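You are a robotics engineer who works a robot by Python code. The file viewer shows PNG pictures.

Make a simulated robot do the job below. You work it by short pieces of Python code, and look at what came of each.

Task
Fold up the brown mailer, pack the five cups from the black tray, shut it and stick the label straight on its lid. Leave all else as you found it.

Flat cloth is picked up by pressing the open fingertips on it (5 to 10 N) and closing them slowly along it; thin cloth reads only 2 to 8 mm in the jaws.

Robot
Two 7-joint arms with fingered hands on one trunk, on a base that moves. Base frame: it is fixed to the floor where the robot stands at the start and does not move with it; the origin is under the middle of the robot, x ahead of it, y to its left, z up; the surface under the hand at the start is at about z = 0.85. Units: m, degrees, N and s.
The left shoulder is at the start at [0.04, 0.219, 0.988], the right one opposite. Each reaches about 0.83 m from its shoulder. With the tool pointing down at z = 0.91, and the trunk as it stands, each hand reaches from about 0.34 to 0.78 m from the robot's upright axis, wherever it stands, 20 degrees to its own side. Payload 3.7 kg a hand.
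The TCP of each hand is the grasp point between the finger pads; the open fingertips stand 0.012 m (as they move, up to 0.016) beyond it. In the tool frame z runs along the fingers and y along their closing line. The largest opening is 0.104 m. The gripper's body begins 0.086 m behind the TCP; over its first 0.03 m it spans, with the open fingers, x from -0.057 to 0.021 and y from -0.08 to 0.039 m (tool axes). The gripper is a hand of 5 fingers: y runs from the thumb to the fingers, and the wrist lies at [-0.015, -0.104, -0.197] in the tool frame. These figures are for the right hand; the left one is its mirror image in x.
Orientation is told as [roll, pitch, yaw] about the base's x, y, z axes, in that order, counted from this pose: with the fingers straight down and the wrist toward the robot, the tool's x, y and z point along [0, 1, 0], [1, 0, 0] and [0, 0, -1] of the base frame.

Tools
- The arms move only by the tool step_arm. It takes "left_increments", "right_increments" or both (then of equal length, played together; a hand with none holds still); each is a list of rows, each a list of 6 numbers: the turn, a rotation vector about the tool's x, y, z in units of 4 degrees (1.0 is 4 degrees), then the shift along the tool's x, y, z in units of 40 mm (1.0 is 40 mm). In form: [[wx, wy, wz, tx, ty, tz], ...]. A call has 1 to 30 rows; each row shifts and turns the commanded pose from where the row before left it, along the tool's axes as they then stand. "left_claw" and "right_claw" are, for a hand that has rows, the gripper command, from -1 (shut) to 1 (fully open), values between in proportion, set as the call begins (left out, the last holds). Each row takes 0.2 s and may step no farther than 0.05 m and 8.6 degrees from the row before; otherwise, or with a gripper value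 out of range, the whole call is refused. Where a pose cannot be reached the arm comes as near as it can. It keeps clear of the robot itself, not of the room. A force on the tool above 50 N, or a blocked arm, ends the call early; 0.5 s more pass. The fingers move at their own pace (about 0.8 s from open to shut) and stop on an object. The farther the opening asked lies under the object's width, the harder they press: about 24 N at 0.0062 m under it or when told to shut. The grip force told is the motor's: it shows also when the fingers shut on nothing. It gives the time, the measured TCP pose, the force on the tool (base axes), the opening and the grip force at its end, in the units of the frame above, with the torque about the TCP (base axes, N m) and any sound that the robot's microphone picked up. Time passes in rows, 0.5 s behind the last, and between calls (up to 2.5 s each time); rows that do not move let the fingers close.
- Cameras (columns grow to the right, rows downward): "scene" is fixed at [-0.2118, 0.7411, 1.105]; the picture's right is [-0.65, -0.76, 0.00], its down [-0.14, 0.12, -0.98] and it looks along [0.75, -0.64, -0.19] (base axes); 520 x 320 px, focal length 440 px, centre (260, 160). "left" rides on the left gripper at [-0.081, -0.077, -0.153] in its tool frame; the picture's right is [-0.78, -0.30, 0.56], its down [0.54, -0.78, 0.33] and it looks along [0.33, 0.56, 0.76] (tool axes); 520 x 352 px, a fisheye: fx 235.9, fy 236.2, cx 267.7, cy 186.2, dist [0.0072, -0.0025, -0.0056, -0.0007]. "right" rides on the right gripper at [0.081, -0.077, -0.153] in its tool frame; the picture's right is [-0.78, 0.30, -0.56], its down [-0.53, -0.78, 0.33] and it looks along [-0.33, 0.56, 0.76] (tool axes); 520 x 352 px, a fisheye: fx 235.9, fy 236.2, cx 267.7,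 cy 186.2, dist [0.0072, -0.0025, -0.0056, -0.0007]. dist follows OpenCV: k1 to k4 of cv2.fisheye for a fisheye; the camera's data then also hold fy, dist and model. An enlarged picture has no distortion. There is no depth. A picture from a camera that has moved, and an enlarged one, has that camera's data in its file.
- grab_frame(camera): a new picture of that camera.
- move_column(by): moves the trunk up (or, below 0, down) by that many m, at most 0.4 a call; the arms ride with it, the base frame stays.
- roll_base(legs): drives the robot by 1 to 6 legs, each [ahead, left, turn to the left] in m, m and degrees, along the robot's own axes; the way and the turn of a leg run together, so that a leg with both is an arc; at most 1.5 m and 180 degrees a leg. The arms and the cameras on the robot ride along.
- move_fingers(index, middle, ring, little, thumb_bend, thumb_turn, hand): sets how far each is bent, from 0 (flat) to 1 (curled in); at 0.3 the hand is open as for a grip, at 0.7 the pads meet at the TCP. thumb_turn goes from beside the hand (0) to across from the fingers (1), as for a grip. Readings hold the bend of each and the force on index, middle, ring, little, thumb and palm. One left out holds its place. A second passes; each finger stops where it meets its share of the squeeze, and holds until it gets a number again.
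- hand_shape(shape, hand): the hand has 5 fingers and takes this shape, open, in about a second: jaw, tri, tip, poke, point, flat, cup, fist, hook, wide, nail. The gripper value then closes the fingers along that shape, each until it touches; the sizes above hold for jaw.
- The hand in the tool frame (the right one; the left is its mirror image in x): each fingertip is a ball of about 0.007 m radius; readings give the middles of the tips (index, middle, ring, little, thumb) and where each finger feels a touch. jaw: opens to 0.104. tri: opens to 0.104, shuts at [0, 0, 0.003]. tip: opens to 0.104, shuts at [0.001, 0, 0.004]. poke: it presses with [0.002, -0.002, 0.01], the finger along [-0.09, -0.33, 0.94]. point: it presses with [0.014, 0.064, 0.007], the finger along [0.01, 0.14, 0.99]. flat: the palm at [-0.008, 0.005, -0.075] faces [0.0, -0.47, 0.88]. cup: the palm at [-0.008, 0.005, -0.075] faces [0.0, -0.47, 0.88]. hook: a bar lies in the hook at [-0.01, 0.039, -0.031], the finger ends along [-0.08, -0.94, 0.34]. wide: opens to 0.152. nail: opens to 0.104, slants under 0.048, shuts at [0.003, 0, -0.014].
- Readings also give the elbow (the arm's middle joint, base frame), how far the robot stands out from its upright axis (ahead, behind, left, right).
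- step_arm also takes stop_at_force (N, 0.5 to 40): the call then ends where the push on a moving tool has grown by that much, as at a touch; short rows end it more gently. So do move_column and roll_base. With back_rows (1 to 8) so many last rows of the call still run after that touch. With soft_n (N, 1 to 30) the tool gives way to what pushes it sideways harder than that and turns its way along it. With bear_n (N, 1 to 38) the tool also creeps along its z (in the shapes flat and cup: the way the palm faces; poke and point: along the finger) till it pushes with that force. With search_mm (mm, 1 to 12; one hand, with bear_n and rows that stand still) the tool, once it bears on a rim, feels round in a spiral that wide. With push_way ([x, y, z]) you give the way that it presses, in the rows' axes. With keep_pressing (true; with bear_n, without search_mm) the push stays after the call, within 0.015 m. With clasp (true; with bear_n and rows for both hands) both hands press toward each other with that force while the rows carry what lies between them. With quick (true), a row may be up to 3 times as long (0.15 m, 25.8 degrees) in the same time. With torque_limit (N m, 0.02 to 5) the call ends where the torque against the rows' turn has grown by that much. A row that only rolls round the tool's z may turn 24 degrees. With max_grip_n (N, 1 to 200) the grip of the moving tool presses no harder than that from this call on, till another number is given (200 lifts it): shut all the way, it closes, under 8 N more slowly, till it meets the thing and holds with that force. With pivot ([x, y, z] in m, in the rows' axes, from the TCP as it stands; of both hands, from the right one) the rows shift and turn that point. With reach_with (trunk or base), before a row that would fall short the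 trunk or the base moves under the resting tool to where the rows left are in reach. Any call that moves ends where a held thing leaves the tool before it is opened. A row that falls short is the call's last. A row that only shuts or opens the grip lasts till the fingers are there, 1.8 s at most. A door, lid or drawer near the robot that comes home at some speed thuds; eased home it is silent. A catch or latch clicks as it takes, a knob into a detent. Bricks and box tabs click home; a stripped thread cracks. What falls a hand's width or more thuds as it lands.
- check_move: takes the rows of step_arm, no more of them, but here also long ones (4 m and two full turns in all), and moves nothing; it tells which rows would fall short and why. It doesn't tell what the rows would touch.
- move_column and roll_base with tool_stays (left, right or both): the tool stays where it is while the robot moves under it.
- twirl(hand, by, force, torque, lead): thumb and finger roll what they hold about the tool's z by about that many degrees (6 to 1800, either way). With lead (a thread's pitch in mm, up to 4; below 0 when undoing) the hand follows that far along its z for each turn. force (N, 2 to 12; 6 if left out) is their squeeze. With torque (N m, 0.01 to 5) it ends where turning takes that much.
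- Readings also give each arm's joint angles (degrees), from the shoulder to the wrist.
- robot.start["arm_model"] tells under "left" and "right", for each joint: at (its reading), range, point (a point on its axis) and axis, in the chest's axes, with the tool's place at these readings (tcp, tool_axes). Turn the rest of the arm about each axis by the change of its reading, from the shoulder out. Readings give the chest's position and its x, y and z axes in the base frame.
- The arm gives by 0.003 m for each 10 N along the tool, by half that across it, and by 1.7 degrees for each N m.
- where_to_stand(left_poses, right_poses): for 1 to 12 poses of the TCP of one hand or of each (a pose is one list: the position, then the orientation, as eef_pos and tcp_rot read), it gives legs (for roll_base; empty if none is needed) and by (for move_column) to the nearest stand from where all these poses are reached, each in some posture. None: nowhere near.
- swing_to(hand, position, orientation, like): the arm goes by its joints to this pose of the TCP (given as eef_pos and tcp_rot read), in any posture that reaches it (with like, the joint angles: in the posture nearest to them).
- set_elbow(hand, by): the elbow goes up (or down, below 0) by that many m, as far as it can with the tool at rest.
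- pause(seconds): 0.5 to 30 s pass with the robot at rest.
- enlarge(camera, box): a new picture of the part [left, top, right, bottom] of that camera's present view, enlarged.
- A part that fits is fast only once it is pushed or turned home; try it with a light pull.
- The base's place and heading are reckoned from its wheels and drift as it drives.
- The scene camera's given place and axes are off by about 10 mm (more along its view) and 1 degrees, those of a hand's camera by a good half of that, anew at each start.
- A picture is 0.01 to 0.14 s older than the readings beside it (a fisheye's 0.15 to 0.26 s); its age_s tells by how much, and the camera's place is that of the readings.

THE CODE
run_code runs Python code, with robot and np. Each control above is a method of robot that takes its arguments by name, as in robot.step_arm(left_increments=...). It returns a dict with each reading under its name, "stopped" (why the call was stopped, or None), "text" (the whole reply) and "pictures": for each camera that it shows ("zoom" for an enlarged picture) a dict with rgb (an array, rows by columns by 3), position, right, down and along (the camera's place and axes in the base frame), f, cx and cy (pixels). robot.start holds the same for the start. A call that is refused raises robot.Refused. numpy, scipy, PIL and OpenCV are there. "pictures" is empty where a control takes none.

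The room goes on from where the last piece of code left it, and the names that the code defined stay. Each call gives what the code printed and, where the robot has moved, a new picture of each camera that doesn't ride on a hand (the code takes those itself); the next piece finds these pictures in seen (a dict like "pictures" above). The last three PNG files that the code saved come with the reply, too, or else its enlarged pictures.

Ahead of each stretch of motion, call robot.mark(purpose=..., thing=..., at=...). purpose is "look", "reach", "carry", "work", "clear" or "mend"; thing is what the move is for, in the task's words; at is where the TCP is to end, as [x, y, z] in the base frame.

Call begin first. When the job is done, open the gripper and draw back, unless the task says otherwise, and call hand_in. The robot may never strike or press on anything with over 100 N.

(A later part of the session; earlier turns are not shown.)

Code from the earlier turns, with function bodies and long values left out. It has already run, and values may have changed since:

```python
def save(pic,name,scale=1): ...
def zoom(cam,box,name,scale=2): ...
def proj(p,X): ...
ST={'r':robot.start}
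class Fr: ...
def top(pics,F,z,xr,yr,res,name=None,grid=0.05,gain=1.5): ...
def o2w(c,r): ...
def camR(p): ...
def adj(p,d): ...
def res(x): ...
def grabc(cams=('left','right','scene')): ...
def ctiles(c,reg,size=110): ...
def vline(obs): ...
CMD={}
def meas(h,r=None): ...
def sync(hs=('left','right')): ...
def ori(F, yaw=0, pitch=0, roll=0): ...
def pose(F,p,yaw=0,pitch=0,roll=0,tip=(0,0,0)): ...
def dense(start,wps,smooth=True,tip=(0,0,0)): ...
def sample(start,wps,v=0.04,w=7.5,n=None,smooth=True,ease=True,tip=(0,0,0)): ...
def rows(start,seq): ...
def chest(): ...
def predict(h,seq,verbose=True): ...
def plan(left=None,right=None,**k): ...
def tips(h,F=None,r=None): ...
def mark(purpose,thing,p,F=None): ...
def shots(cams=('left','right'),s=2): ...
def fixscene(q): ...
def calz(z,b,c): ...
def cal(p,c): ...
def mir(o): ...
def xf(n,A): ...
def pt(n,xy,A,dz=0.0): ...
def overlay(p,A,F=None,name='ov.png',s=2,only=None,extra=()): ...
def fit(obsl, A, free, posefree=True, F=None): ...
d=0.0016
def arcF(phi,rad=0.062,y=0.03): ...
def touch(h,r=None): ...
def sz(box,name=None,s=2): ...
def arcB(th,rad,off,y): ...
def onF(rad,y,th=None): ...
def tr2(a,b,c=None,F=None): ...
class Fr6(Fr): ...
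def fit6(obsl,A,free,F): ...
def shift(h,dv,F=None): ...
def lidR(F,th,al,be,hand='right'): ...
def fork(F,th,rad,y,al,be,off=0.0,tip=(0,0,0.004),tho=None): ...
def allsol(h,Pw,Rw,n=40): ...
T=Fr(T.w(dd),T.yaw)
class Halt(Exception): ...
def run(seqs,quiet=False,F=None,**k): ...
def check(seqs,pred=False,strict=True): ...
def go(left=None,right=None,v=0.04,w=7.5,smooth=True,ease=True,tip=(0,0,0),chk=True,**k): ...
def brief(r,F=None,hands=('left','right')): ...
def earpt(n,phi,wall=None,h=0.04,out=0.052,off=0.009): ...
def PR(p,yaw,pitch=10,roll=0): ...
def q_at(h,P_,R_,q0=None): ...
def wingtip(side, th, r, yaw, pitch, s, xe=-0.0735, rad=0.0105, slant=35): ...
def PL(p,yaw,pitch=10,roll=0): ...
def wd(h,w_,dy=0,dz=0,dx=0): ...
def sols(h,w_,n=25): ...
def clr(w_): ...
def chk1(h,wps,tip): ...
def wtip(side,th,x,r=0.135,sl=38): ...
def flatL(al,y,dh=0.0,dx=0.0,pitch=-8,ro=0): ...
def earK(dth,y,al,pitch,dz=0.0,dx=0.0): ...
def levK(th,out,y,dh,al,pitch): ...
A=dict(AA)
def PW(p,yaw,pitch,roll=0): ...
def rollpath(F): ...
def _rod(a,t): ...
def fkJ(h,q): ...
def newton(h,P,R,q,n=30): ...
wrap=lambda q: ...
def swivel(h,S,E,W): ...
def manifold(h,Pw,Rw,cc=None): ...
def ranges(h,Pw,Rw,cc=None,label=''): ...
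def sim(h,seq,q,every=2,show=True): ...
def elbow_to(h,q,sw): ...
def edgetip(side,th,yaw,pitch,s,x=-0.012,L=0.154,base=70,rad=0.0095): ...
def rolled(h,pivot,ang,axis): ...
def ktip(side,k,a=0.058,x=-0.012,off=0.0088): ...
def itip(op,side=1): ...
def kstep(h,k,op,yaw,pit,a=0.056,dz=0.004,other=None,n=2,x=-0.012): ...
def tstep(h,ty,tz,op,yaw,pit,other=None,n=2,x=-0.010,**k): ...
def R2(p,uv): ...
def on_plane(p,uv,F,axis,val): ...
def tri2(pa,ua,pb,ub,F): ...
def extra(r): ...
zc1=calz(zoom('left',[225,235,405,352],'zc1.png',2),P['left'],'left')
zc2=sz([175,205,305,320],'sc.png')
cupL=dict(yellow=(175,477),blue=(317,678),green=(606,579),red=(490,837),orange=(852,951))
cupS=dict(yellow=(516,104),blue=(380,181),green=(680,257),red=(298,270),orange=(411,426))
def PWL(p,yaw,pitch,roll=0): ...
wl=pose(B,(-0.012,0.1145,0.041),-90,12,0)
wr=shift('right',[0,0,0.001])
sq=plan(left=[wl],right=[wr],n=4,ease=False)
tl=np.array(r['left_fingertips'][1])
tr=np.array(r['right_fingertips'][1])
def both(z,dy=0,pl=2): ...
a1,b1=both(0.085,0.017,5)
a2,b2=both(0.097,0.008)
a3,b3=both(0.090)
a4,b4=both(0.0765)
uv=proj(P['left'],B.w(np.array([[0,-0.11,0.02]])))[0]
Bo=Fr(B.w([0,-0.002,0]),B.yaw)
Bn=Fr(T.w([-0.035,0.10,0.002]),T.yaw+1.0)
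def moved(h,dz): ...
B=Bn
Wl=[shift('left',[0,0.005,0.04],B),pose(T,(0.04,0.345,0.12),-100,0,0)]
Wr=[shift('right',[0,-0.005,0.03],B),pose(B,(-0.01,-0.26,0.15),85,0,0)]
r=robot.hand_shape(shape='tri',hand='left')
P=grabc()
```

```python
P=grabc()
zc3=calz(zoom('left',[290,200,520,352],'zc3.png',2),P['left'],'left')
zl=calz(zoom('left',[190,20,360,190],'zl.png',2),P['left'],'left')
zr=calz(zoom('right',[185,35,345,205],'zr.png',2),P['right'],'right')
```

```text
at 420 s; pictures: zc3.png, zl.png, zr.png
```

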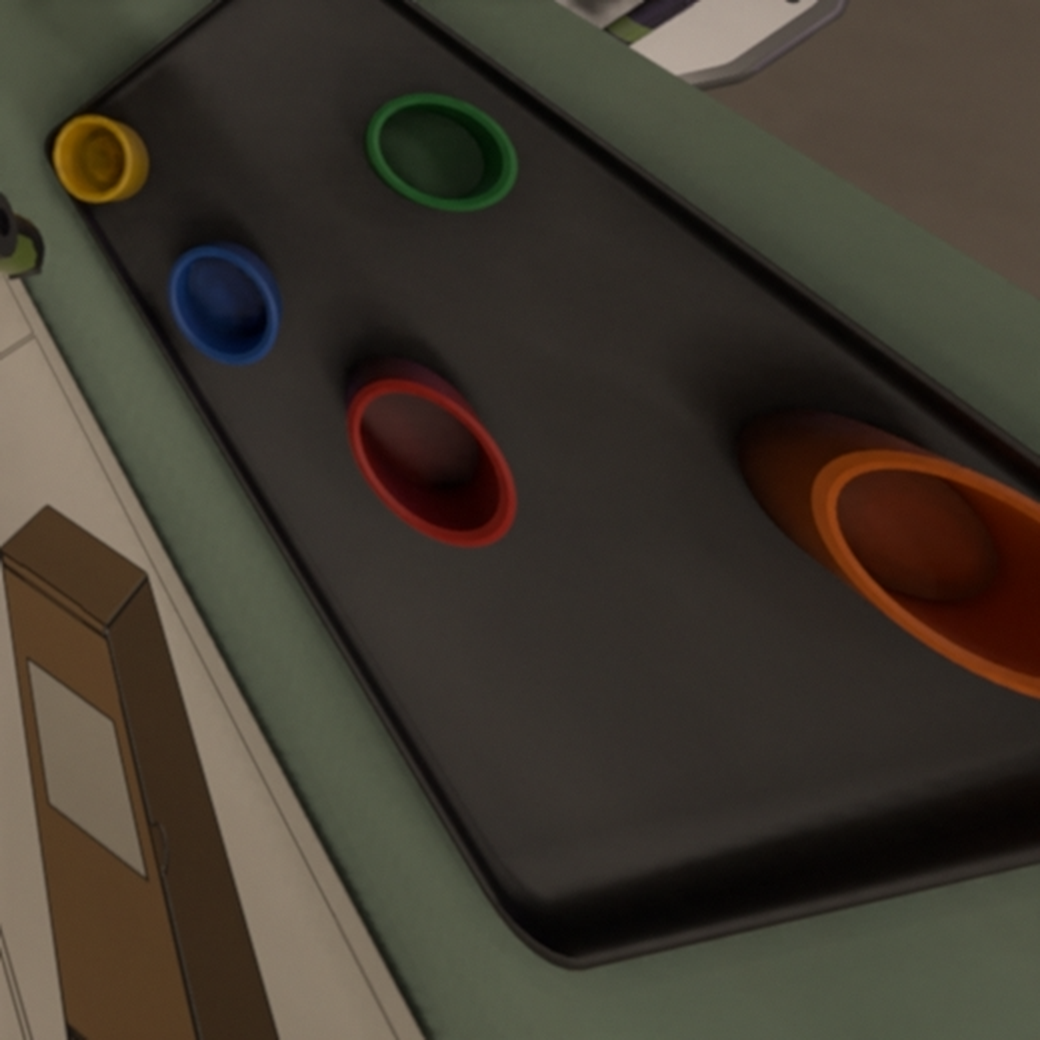

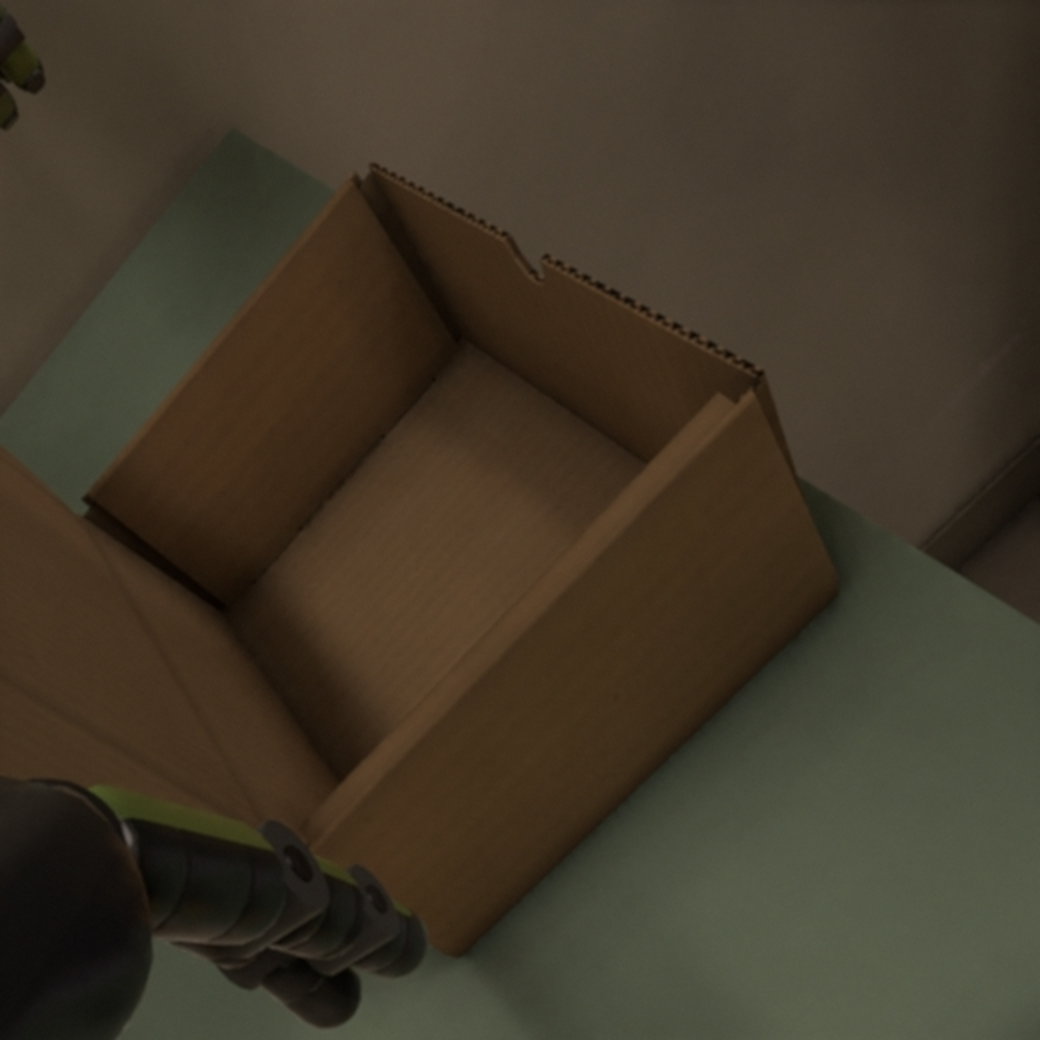

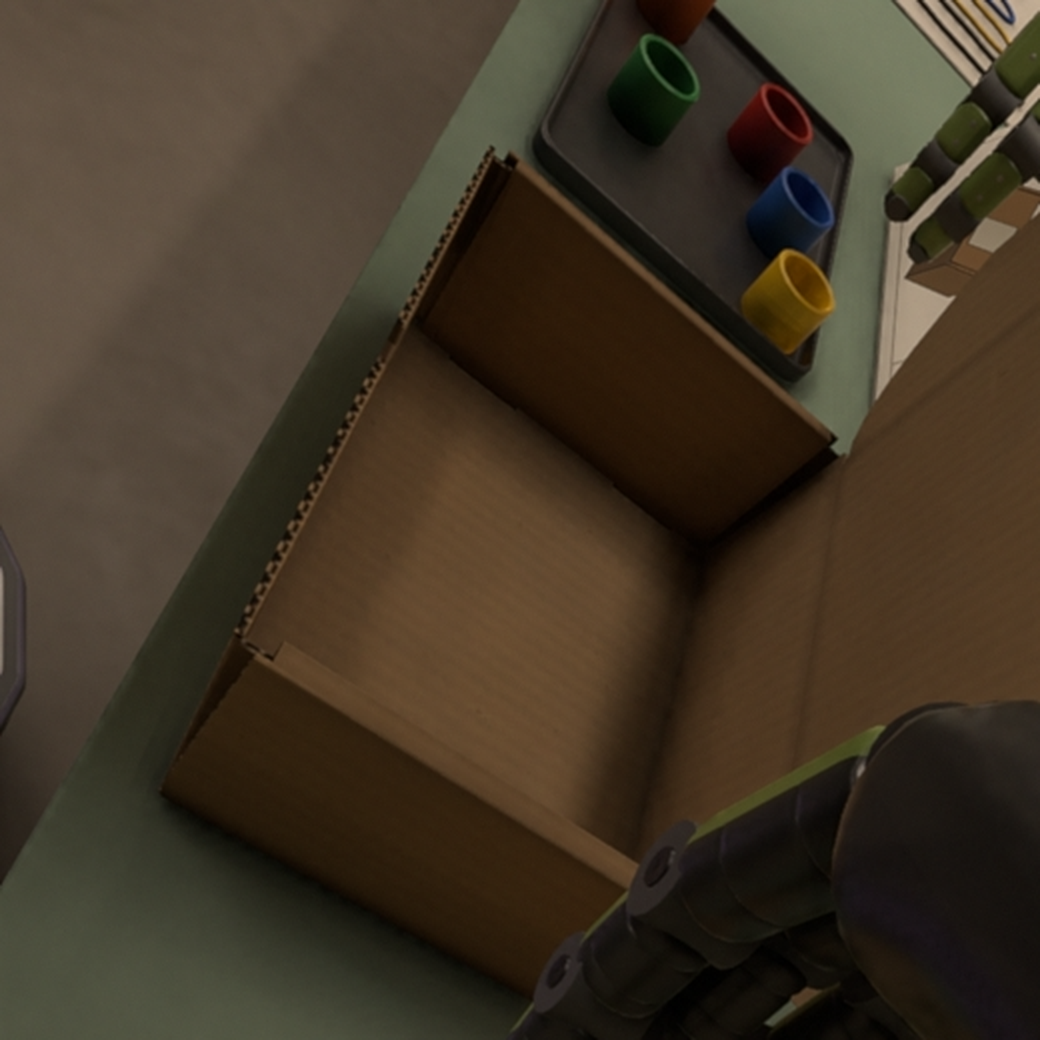

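```python
obsL=[(zl,(838,592),'outL',(-0.0785,0.1212),-d),(zl,(458,957),'outL',(0.0785,0.1212),-d),(zl,(752,391),'outL',(-0.0785,0.1955),0),(zl,(762,373),'front',(-0.151,0.1187),0),(zl,(372,165),'front',(-0.151,-0.1187),0),(zl,(355,177),'outR',(-0.0785,-0.1955),0),(zl,(84,497),'outR',(0.0785,-0.1955),0),(zl,(546,259),'front',(-0.151,0.01),0),(zl,(224,607),'base',(0.0756,-0.113),d),(zl,(460,340),'base',(-0.0756,-0.113),d)]
obsR=[(zr,(162,792),'outR',(-0.0785,-0.1212),-d),(zr,(256,656),'outR',(-0.0785,-0.1955),0),(zr,(240,633),'front',(-0.151,-0.1187),0),(zr,(492,149),'front',(-0.151,0.1187),0),(zr,(511,154),'outL',(-0.0785,0.1955),0),(zr,(837,438),'outL',(0.0785,0.1955),0),(zr,(846,456),'back',(0.1505,0.1187),0),(zr,(700,545),'base',(0.0756,0.113),d)]
GL,_=fit(obsL,A,['front']); GR,_=fit(obsR,A,['front','back']); G,AA=fit(obsL+obsR,A,['front','back']); fit6(obsL+obsR,A,['front','back'],B)
c3=dict(yellow=(95,159),blue=(224,305),green=(442,152),red=(433,463))
cR=dict(yellow=(807,282),blue=(809,197),green=(670,68),red=(787,114))
for k in c3: print(k,np.round(on_plane(zc3,c3[k],T,2,0.033),4),tri2(zc3,c3[k],zc1,cupL[k],T),tri2(zc3,c3[k],zc2,cupS[k],T),tri2(zc3,c3[k],zr,cR[k],T))
print('tray rim',[np.round(on_plane(zc1,u,T,2,0.012),3).tolist() for u in [(108,392),(545,198),(1018,990),(300,770)]])
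```

```text
origin in T [-0.0293  0.0758  0.002 ] yaw in T 1.09 {'front': 83.5} res [1.9 1.3 3.3 2.  1.1 1.  3.2 1.9 4.7 4.4]
origin in T [-0.0312  0.0852  0.002 ] yaw in T 1.52 {'front': 84.7, 'back': 82.0} res [0.7 3.  1.8 1.2 2.  2.3 1.3 4.2]
origin in T [-0.0304  0.0805  0.002 ] yaw in T 1.36 {'front': 84.7, 'back': 84.3} res [3.2 2.9 0.5 1.  2.3 2.9 5.1 0.3 7.1 6.8 3.1 1.8 2.5 2.5 3.3 3.7 3.3 7.7]
origin in T [-0.0299  0.0806  0.0058] ypr in T [ 1.4 -0.9 -0.4] {'front': 85.3, 'back': 83.8} res [2.8 0.3 1.4 1.2 0.9 2.6 0.3 1.9 2.7 3.9 1.7 2.3 2.  0.8 1.9 0.5 0.7 6.4]
yellow [0.0437 0.3794 0.033 ] (array([0.044 , 0.3792, 0.0364]), 0.0031) (array([0.043 , 0.3782, 0.0316]), 0.0028) (array([0.042 , 0.3807, 0.0387]), 0.0001)
blue [0.0317 0.4483 0.033 ] (array([0.0318, 0.4471, 0.038 ]), 0.0031) (array([0.0309, 0.4475, 0.0316]), 0.0029) (array([0.0301, 0.4478, 0.0403]), 0.0005)
green [-0.062   0.4433  0.033 ] (array([-0.0607,  0.4426,  0.0365]), 0.0019) (array([-0.0633,  0.4425,  0.0313]), 0.0028) (array([-0.062 ,  0.4432,  0.0392]), 0.0018)
red [0.0056 0.5044 0.033 ] (array([0.0061, 0.5021, 0.0378]), 0.0029) (array([0.0045, 0.5036, 0.0318]), 0.0032) (array([0.0047, 0.5022, 0.0404]), 0.0002)
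tray rim [[0.072, 0.356, 0.012], [-0.091, 0.352, 0.012], [-0.096, 0.589, 0.012], [0.074, 0.492, 0.012]]
at 420 s; pictures: none, as the robot has not moved
```

```python
B=Fr(T.w([-0.0297,0.0785,0.002]),T.yaw+1.3); A.update(front=85,back=84.3)
CUP=dict(yellow=(0.0432,0.3792,-105),blue=(0.031,0.4477,-105),green=(-0.062,0.443,-85),red=(0.005,0.503,-88),orange=(-0.072,0.549,-80))
SLOT=dict(yellow=(0.014,-0.068,-78),blue=(0.015,0.0,-87),red=(0.015,0.068,-89),green=(-0.028,-0.034,-89),orange=(-0.028,0.036,-89))
ZG=0.028
def pick(k,via=()):
    x,y,yw=CUP[k]; mark('reach',k+' cup',(x,y,ZG),T)
    r=go(left=list(via)+[pose(T,(x,y,0.075),yw),pose(T,(x,y,ZG),yw)],F=T,quiet=True,left_claw=0.14,v=0.04)
    print(k,'at',T.l(meas('left')[0]),r['left_finger forces'],r['left_opening'])
    r=robot.step_arm(left_increments=[[0]*6],left_claw=-1.0,max_grip_n=8); ST['r']=r
    print(' grip',r['left_opening'],r['left_finger forces'],r['left_grip_force'],np.round(T.R.T@np.array(r['left_ft_force']),1))
    assert 0.028<r['left_opening']<0.045
def carry_wps(k):
    x,y,yw=CUP[k]; sx,sy,syw=SLOT[k]
    return [pose(T,(x-0.003,y-0.002,0.07),yw),pose(T,(min(x,-0.03),0.30,0.135),(yw+syw)/2),pose(B,(min(sx,0.0),max(sy+0.02,0.06),0.13),syw),pose(B,(sx,sy,0.085),syw),pose(B,(sx,sy,0.036),syw)]
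def place(k):
    sx,sy,syw=SLOT[k]; mark('carry',k+' cup',(sx,sy,ZG-0.002))
    r=go(left=carry_wps(k),F=B,quiet=True,v=0.04)
    print(' over',B.l(meas('left')[0]),r['left_opening'],r['left_finger forces'])
    r=go(left=[pose(B,(sx,sy,0.020),syw)],F=B,quiet=True,v=0.005,ease=False,stop_at_force=1.5)
    print(' down',B.l(meas('left')[0]),r['stopped'],np.round(B.R.T@np.array(r['left_ft_force']),1))
    mark('clear',k+' cup',(sx,sy,0.09))
    r=robot.step_arm(left_increments=[[0]*6],left_claw=0.0); ST['r']=r
    print(' open',r['left_opening'],r['left_finger forces'])
for k in SLOT:
    sx,sy,syw=SLOT[k]; o=manifold('left',*pose(B,(sx,sy,0.026),syw)); print(k,len(o),np.round(o[0][2][3]) if o else None)
pick('yellow')
P=shots(['left'])
```

```text
yellow 0 None
blue 56 60.0
red 81 73.0
green 38 62.0
orange 83 79.0
yellow at [0.043  0.3792 0.0298] [0.1, 0.0, 0.0, 0.0, 0.0, 0.0] 0.0595
 grip 0.0291 [4.3, 1.9, 0.0, 0.0, 6.1, 0.1] 5.7 [-0.5 -0.9  0.2]
at 423 s; pictures: scene, left.png
```

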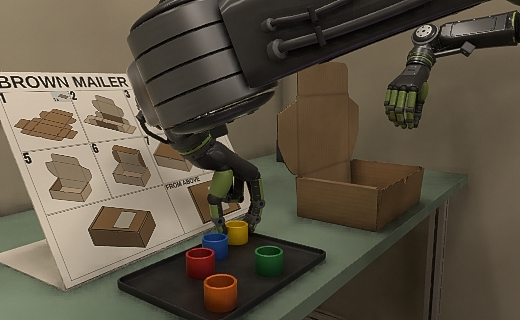

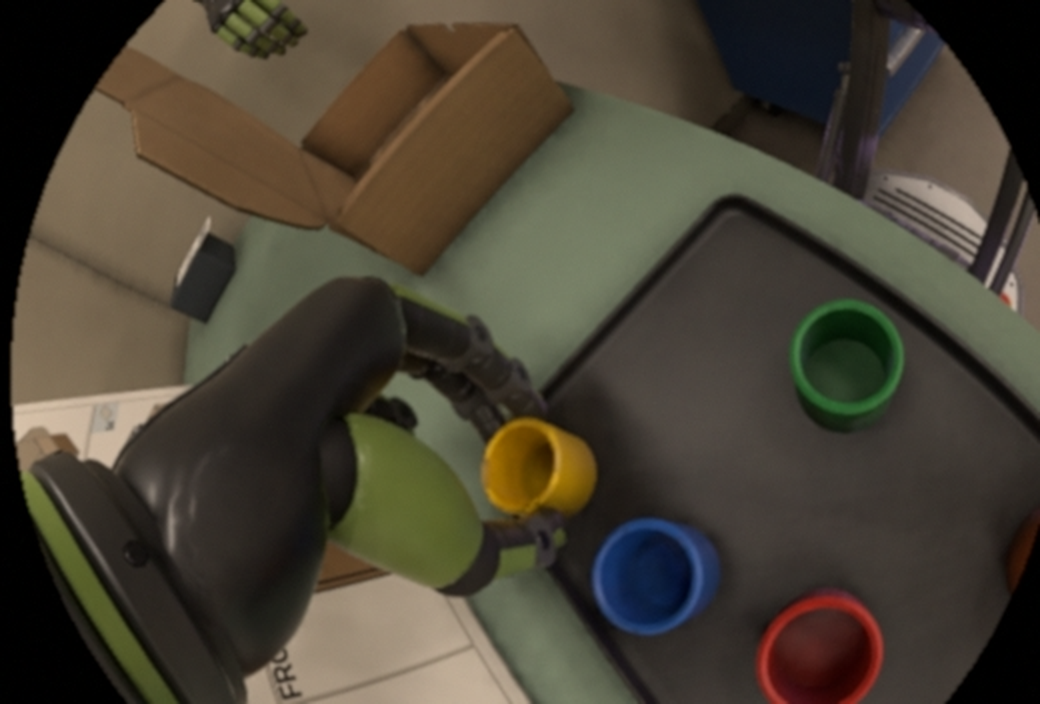

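```python
P=grabc(['left']); zl=calz(zoom('left',[215,170,325,280],'zl.png',2),P['left'],'left'); zs=sz([200,185,280,260],'sc.png')
print(ST['r']['left_fingertips'],ST['r'].get('left_touch'))
for s in [(0.014,-0.068,-78),(0.014,-0.068,-65),(0.012,-0.066,-55),(-0.028,-0.066,-80)]:
    SLOT['yellow']=s
    sq=plan(left=carry_wps('yellow')+[pose(B,(s[0],s[1],0.022),s[2])]); print(s,robot.check_move(left_increments=rows(CMD['left'],sq['left'])[:30])['text'].split('\n')[0][:200])
```

```text
[[-0.0093, 0.0195, 0.0038], [0.0091, 0.0202, 0.0038], [0.0255, -0.0072, -0.0584], [0.0363, -0.0082, -0.0639], [-0.0006, -0.0263, 0.0019]] [[-0.0088, 0.016, 0.0041], [0.0077, 0.0142, 0.0039], None, None, [-0.0007, -0.0201, 0.0029]]
(0.014, -0.068, -78) left hand would fall short: row 14, 15 (row 14: joint 2 at its end (1 is at the shoulder); short by 0.026 m and 0.0 degrees; the last pose is in reach with the trunk moved by -0.1 m; with reach_with t
(0.014, -0.068, -65) left hand would fall short: row 14, 15 (row 14: the arm would meet the robot's body; short by 0.008 m and 0.0 degrees; the last pose is in reach with the trunk moved by -0.05 m; with reach_with the ro
(0.012, -0.066, -55) left hand would fall short: row 14, 15 (row 14: the arm would meet the robot's body; short by 0.006 m and 0.0 degrees; the last pose is in reach with the trunk moved by -0.05 m; with reach_with the ro
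(-0.028, -0.066, -80) every row is in reach
at 423 s; pictures: scene, zl.png, sc.png
```

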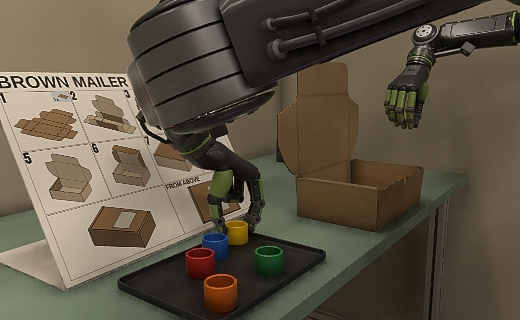

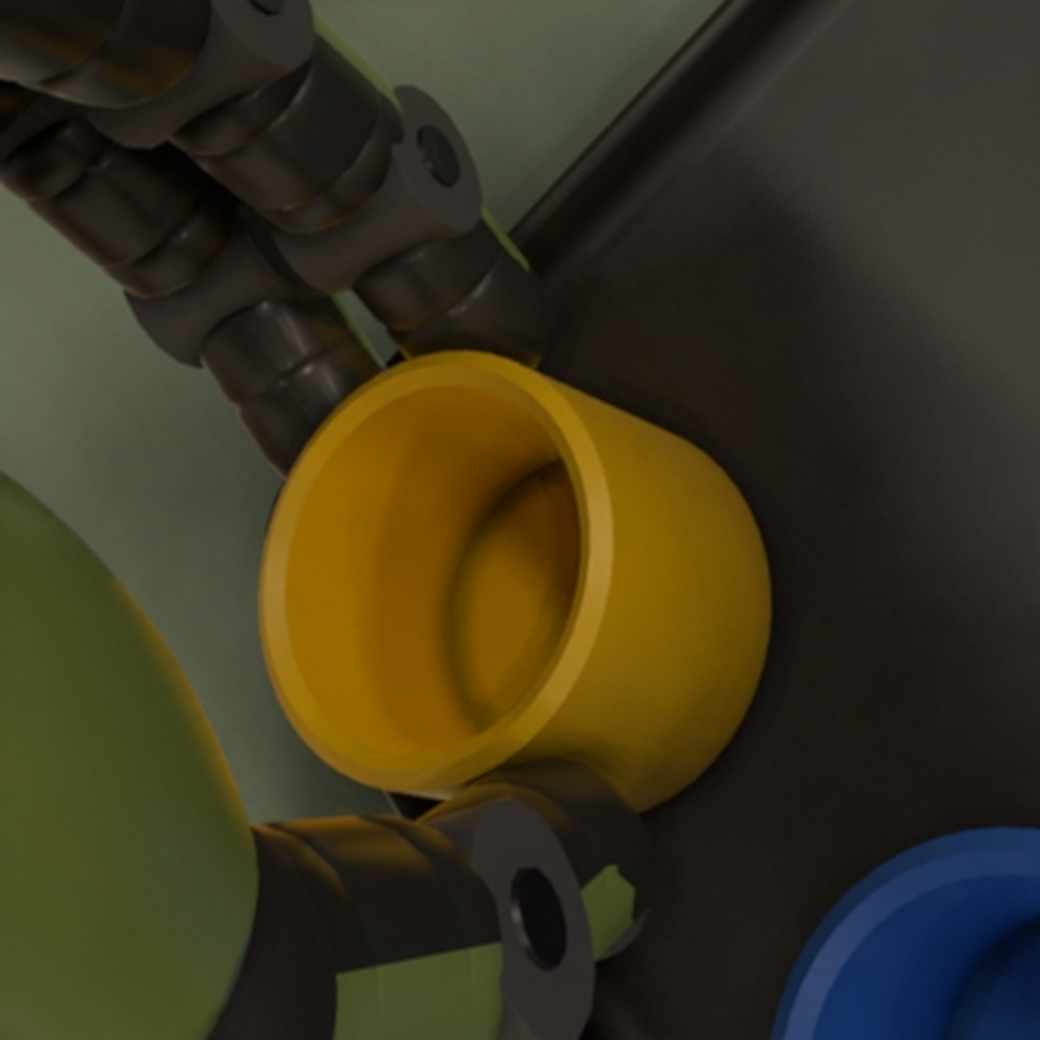

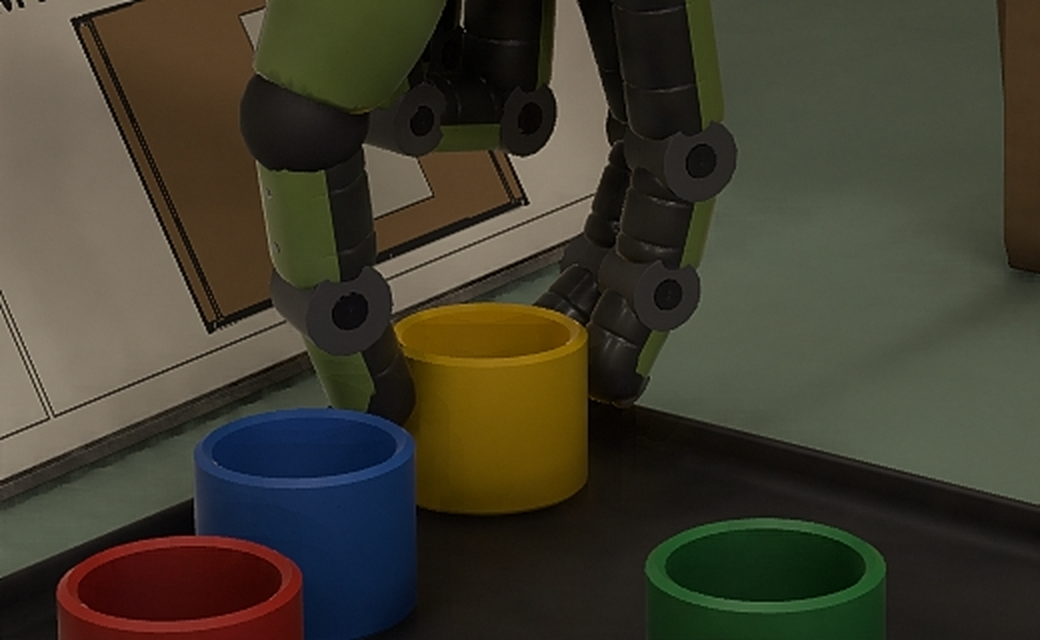

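```python
SLOT=dict(yellow=(-0.027,-0.065,-82),blue=(0.016,-0.024,-85),red=(0.016,0.045,-89),green=(-0.027,0.002,-89),orange=(-0.027,0.069,-89))
sq=plan(left=carry_wps('yellow')[:2]+[pose(B,(0,0.06,0.13),-85),pose(B,(0.016,-0.024,0.085),-85),pose(B,(0.016,-0.024,0.02),-85)]); print(robot.check_move(left_increments=rows(CMD['left'],sq['left'])[:30])['text'].split('\n')[0][:200])
place('yellow')
P=shots(['right'])
```

```text
every row is in reach
 over [-0.0277 -0.0676  0.035 ] 0.028 [5.3, 3.5, 0.0, 0.0, 8.4, 0.1]
  **  stopped in row 4 (left hand) the force on the tool changed by as much as was asked; the commanded pose now lies on the row's line, as far along as the tool got
 down [-0.0286 -0.0659  0.0253] stopped in row 4 (left hand): the force on the tool changed by as much as was asked; the commanded pose now lies on the row's line, as far along as the tool got [-0.5  0.   0.5]
 open 0.0524 [0.0, 0.1, 0.0, 0.0, 0.0, 0.0]
at 429 s; pictures: scene, right.png
```

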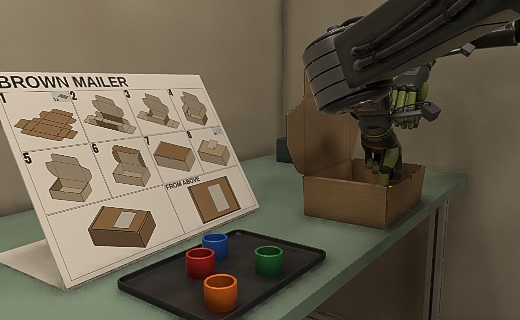

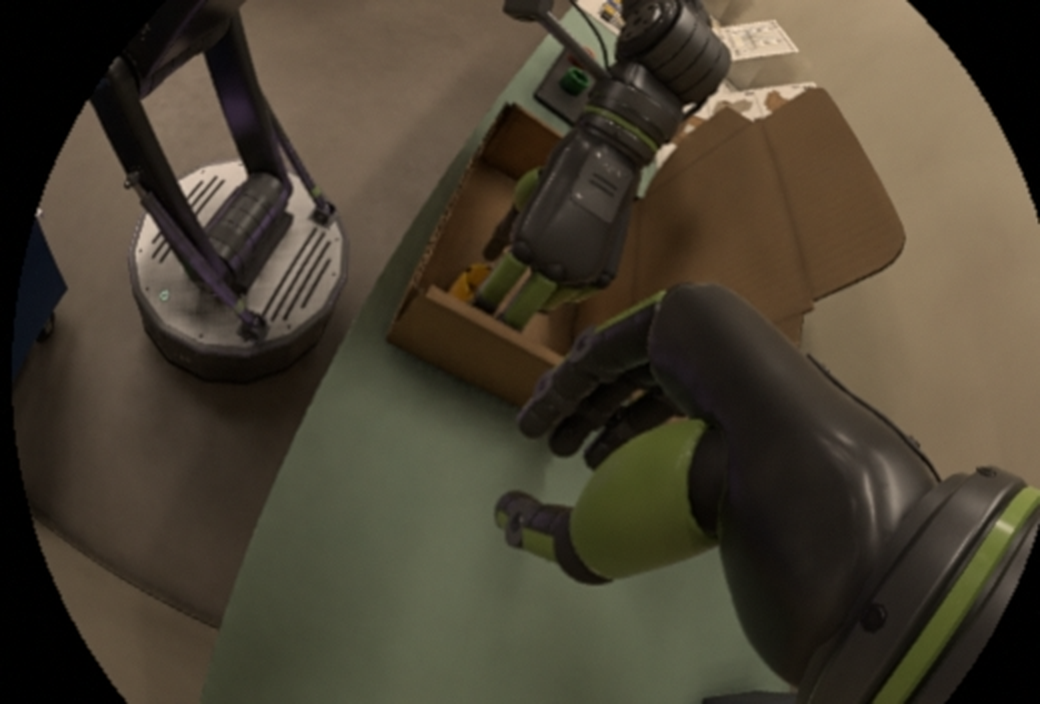

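```python
sync(['left'])
def leave(k,nxt):
    sx,sy,syw=SLOT[k]; x,y,yw=CUP[nxt]
    return [pose(B,(sx,sy+0.002,0.07),syw),pose(B,(min(sx,0),max(sy+0.03,0.03),0.125),syw),pose(T,(min(x,-0.03),0.31,0.125),(yw+syw)/2)]
def pick(k,via=(),claw=0.14):
    x,y,yw=CUP[k]; mark('reach',k+' cup',(x,y,ZG),T)
    sq=plan(left=list(via)+[pose(T,(x,y,0.075),yw),pose(T,(x,y,ZG),yw)])
    t=robot.check_move(left_increments=rows(CMD['left'],sq['left'])[:30])['text']; assert 'fall short' not in t,t
    n=next((i for i,(p,R) in enumerate(sq['left']) if T.l(p)[1]>0.27),0)+1 if via else 0
    global PIC
    if n:
        run({'left':sq['left'][:n]},quiet=True); PIC=grabc(['left','right'])
    r=run({'left':sq['left'][n:]},quiet=True,left_claw=claw)
    print(k,'at',T.l(meas('left')[0]),r['left_finger forces'],r['left_opening'])
    r=robot.step_arm(left_increments=[[0]*6],left_claw=-1.0,max_grip_n=8); ST['r']=r
    print(' grip',r['left_opening'],r['left_finger forces'],r['left_grip_force'],np.round(T.R.T@np.array(r['left_ft_force']),1))
    assert 0.024<r['left_opening']<0.045
ZG=0.027
pick('blue',leave('yellow','blue'))
P=grabc(['right']); zr=calz(zoom('right',[180,40,350,210],'zr.png',2),P['right'],'right'); save(PIC['left'],'left.png',2)
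```

```text
blue at [0.0321 0.4473 0.0303] [0.0, 0.1, 0.0, 0.1, 0.1, 0.0] 0.0584
 grip 0.0297 [1.6, 0.6, 0.0, 0.0, 2.3, 0.1] 5.5 [-0.9 -1.4  0.3]
at 435 s; pictures: scene, zr.png, left.png
```

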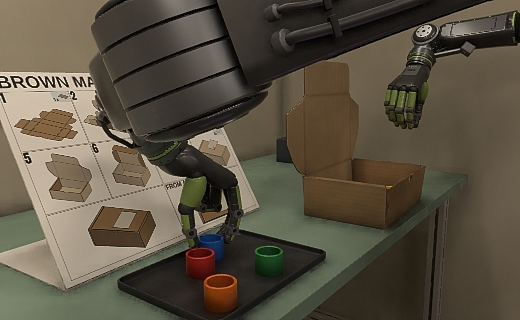

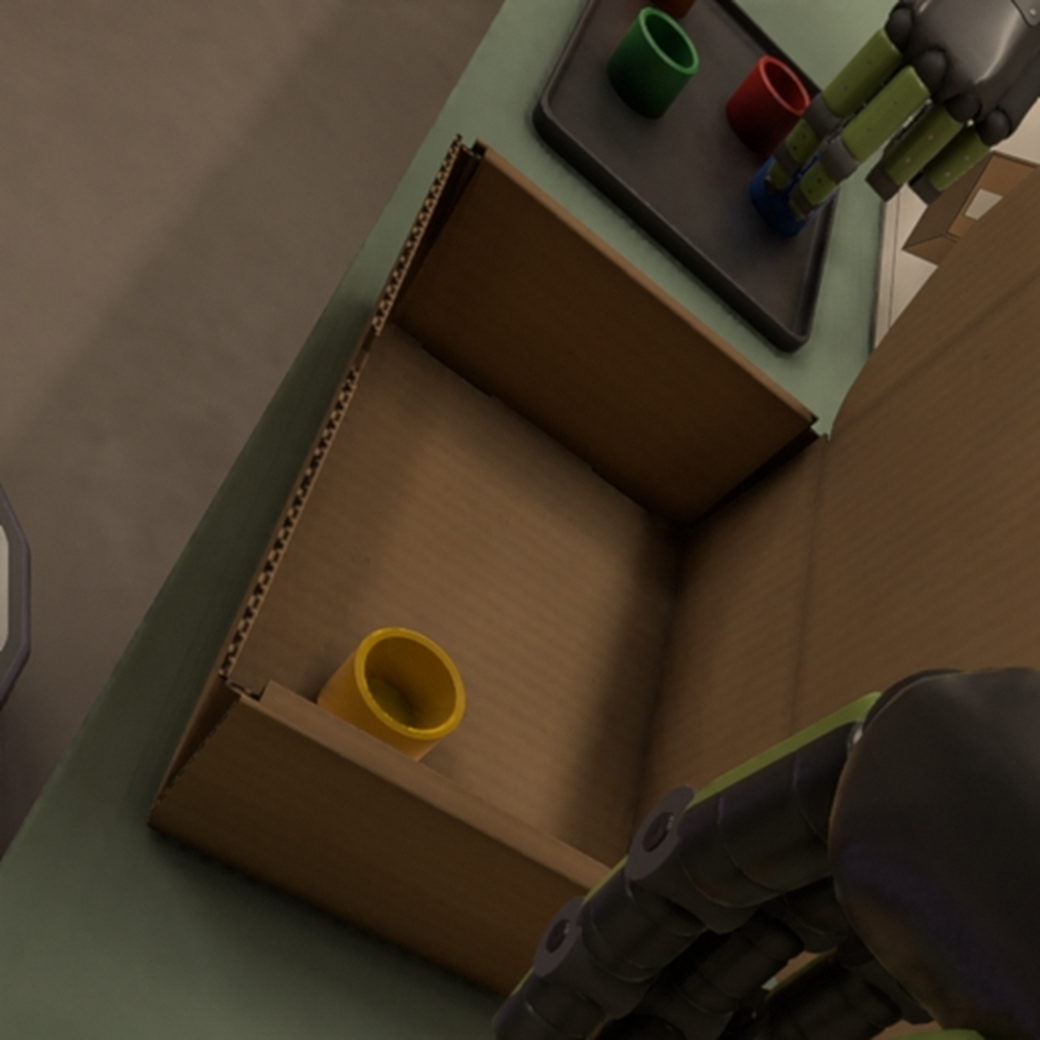

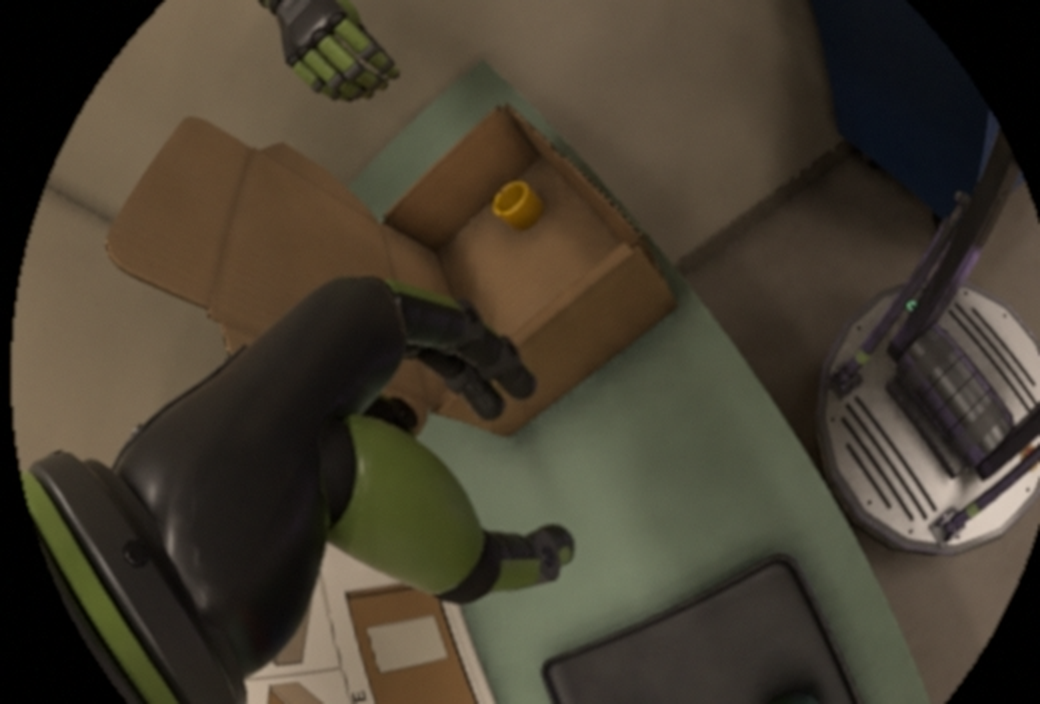

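```python
obsR=[(zr,(148,825),'outR',(-0.0785,-0.1212),-d),(zr,(240,697),'outR',(-0.0785,-0.1955),0),(zr,(223,675),'front',(-0.151,-0.1187),0),(zr,(459,136),'front',(-0.151,0.1187),0),(zr,(478,140),'outL',(-0.0785,0.1955),0),(zr,(818,418),'outL',(0.0785,0.1955),0),(zr,(828,436),'back',(0.1505,0.1187),0),(zr,(688,527),'base',(0.0756,0.113),d)]
GR2,_=fit(obsR,A,['front','back'])
B=Fr(GR2.w(GR.l(B.o)),B.yaw+GR2.yaw-GR.yaw); print(T.l(B.o),B.yaw-T.yaw)
print('yellow',on_plane(zr,(410,684),GR2,2,0.035))
zs=sz([170,205,260,290],'sc.png')
SLOT['blue']=(0.021,-0.016,-84)
sq=plan(left=carry_wps('blue')+[pose(B,(0.021,-0.016,0.02),-84)]); print(robot.check_move(left_increments=rows(CMD['left'],sq['left'])[:30])['text'].split('\n')[0][:200])
```

```text
origin in T [-0.0338  0.0683  0.002 ] yaw in T 4.10 {'front': 84.1, 'back': 82.1} res [1.4 3.4 2.  1.1 1.6 2.3 1.7 4.7]
[-0.032   0.0617  0.002 ] 3.8787899149306
yellow [-0.03   -0.0613  0.035 ]
every row is in reach
at 435 s; pictures: scene, sc.png
```

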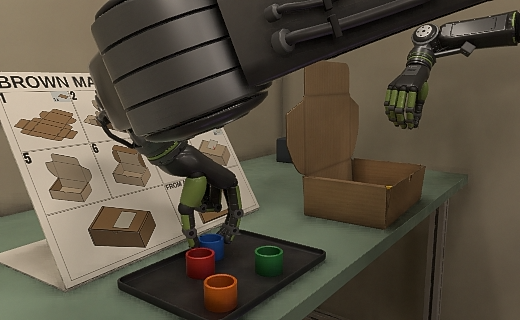

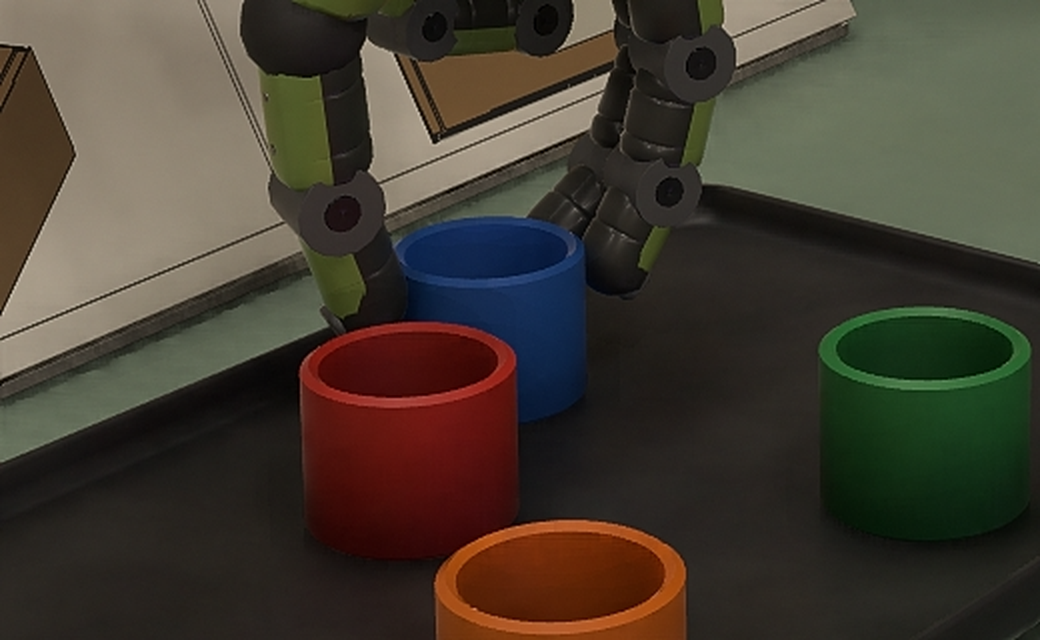

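```python
SLOT.update(green=(-0.026,0.006,-90),orange=(-0.025,0.056,-22),red=(0.022,0.049,-90))
def place(k,claw=-0.1):
    sx,sy,syw=SLOT[k]; mark('carry',k+' cup',(sx,sy,0.026))
    r=go(left=carry_wps(k),F=B,quiet=True,v=0.04)
    print(' over',B.l(meas('left')[0]),r['left_opening'],r['left_finger forces'])
    r=go(left=[pose(B,(sx,sy,0.020),syw)],F=B,quiet=True,v=0.005,ease=False,stop_at_force=1.2)
    print(' down',B.l(meas('left')[0]),np.round(B.R.T@np.array(r['left_ft_force']),1))
    mark('clear',k+' cup',(sx,sy,0.09))
    r=robot.step_arm(left_increments=[[0]*6],left_claw=claw); ST['r']=r; sync(['left'])
    print(' open',r['left_opening'],r['left_finger forces'])
place('blue')
pick('green',leave('blue','green'))
save(PIC['right'],'right.png',2)
place('green')
P=grabc(['right']); zr=calz(zoom('right',[180,40,350,210],'zr.png',2),P['right'],'right')
```

```text
over [ 0.0223 -0.0179  0.0368] 0.0275 [6.2, 2.2, 0.1, 0.0, 8.2, 0.1]
  **  stopped in row 4 (left hand) the force on the tool changed by as much as was asked; the commanded pose now lies on the row's line, as far along as the tool got
 down [ 0.0223 -0.0165  0.0292] [-0.7  0.9 -0.1]
 open 0.0474 [0.0, 0.0, 0.1, 0.0, 0.1, 0.0]
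green at [-0.0622  0.4418  0.027 ] [0.0, 0.0, 0.0, 0.0, 0.0, 0.0] 0.0579
 grip 0.0292 [3.0, 2.8, 0.1, 0.0, 5.8, 0.1] 8.0 [-0.2 -0.3 -1. ]
 over [-0.0277  0.0051  0.0341] 0.0283 [3.8, 4.2, 0.1, 0.0, 7.6, 0.0]
  **  stopped in row 4 (left hand) the force on the tool changed by as much as was asked; the commanded pose now lies on the row's line, as far along as the tool got
 down [-0.0271  0.0059  0.0257] [1.  0.3 0.2]
 open 0.0473 [0.0, 0.0, 0.1, 0.0, 0.0, 0.0]
at 453 s; pictures: scene, right.png, zr.png
```

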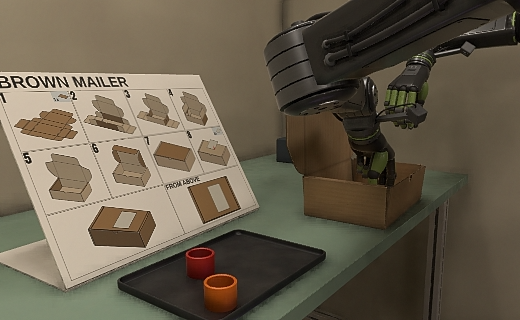

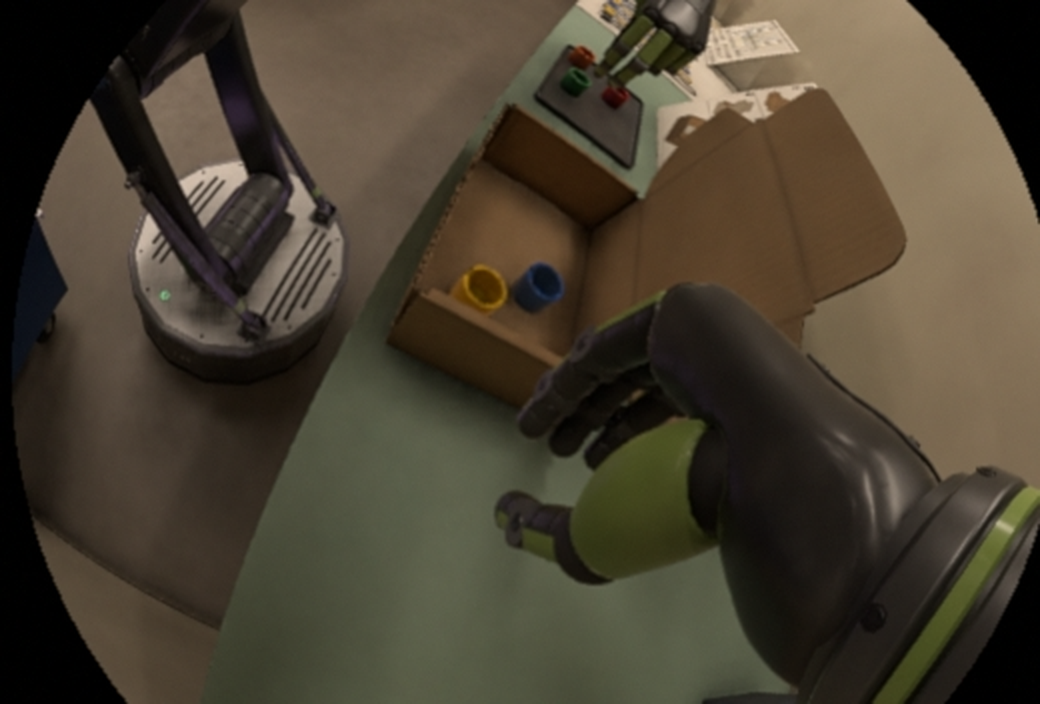

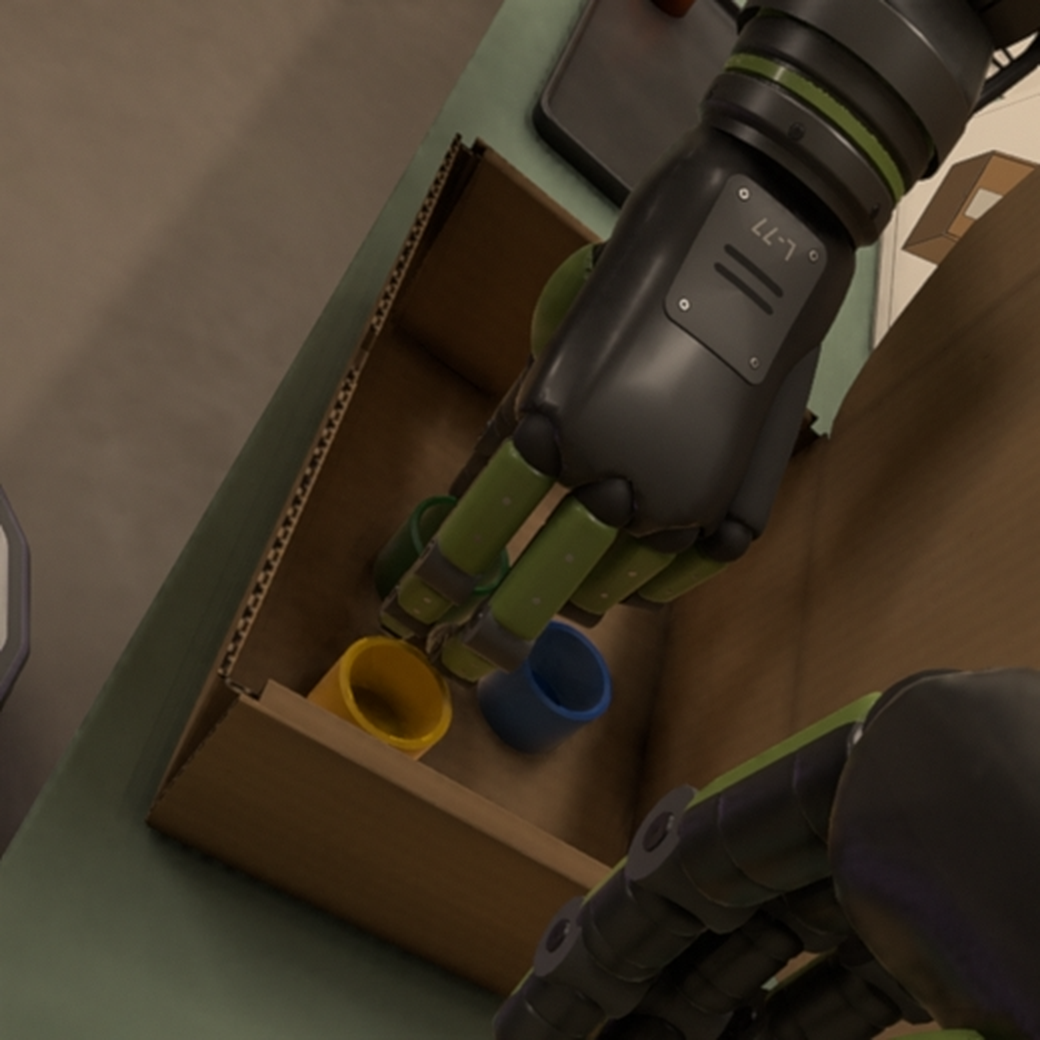

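```python
CUP['orange']=(-0.072,0.549,-45); SLOT['orange']=(-0.023,0.055,-22)
pick('orange',leave('green','orange'))
place('orange')
pick('red',leave('orange','red'))
P=grabc(['right']); zr=calz(zoom('right',[180,40,350,210],'zr.png',2),P['right'],'right')
```

```text
orange at [-0.073   0.5498  0.0264] [0.1, 0.0, 0.1, 0.0, 0.0, 0.0] 0.0575
 grip 0.0294 [2.3, 2.6, 0.0, 0.0, 4.8, 0.0] 6.1 [0.2 0.1 0. ]
 over [-0.0219  0.056   0.035 ] 0.0299 [3.0, 3.9, 0.0, 0.1, 7.2, 0.1]
  **  stopped in row 4 (left hand) the force on the tool changed by as much as was asked; the commanded pose now lies on the row's line, as far along as the tool got
 down [-0.0207  0.0544  0.0225] [-0.7  0.5  0.9]
 open 0.0473 [0.0, 0.1, 0.0, 0.0, 0.0, 0.0]
red at [0.0028 0.5033 0.0281] [0.0, 0.1, 0.0, 0.1, 0.0, 0.0] 0.0562
 grip 0.0302 [3.1, 2.8, 0.0, 0.0, 6.8, 0.0] 7.8 [-0.6  0.2  0.5]
at 473 s; pictures: scene, zr.png
```

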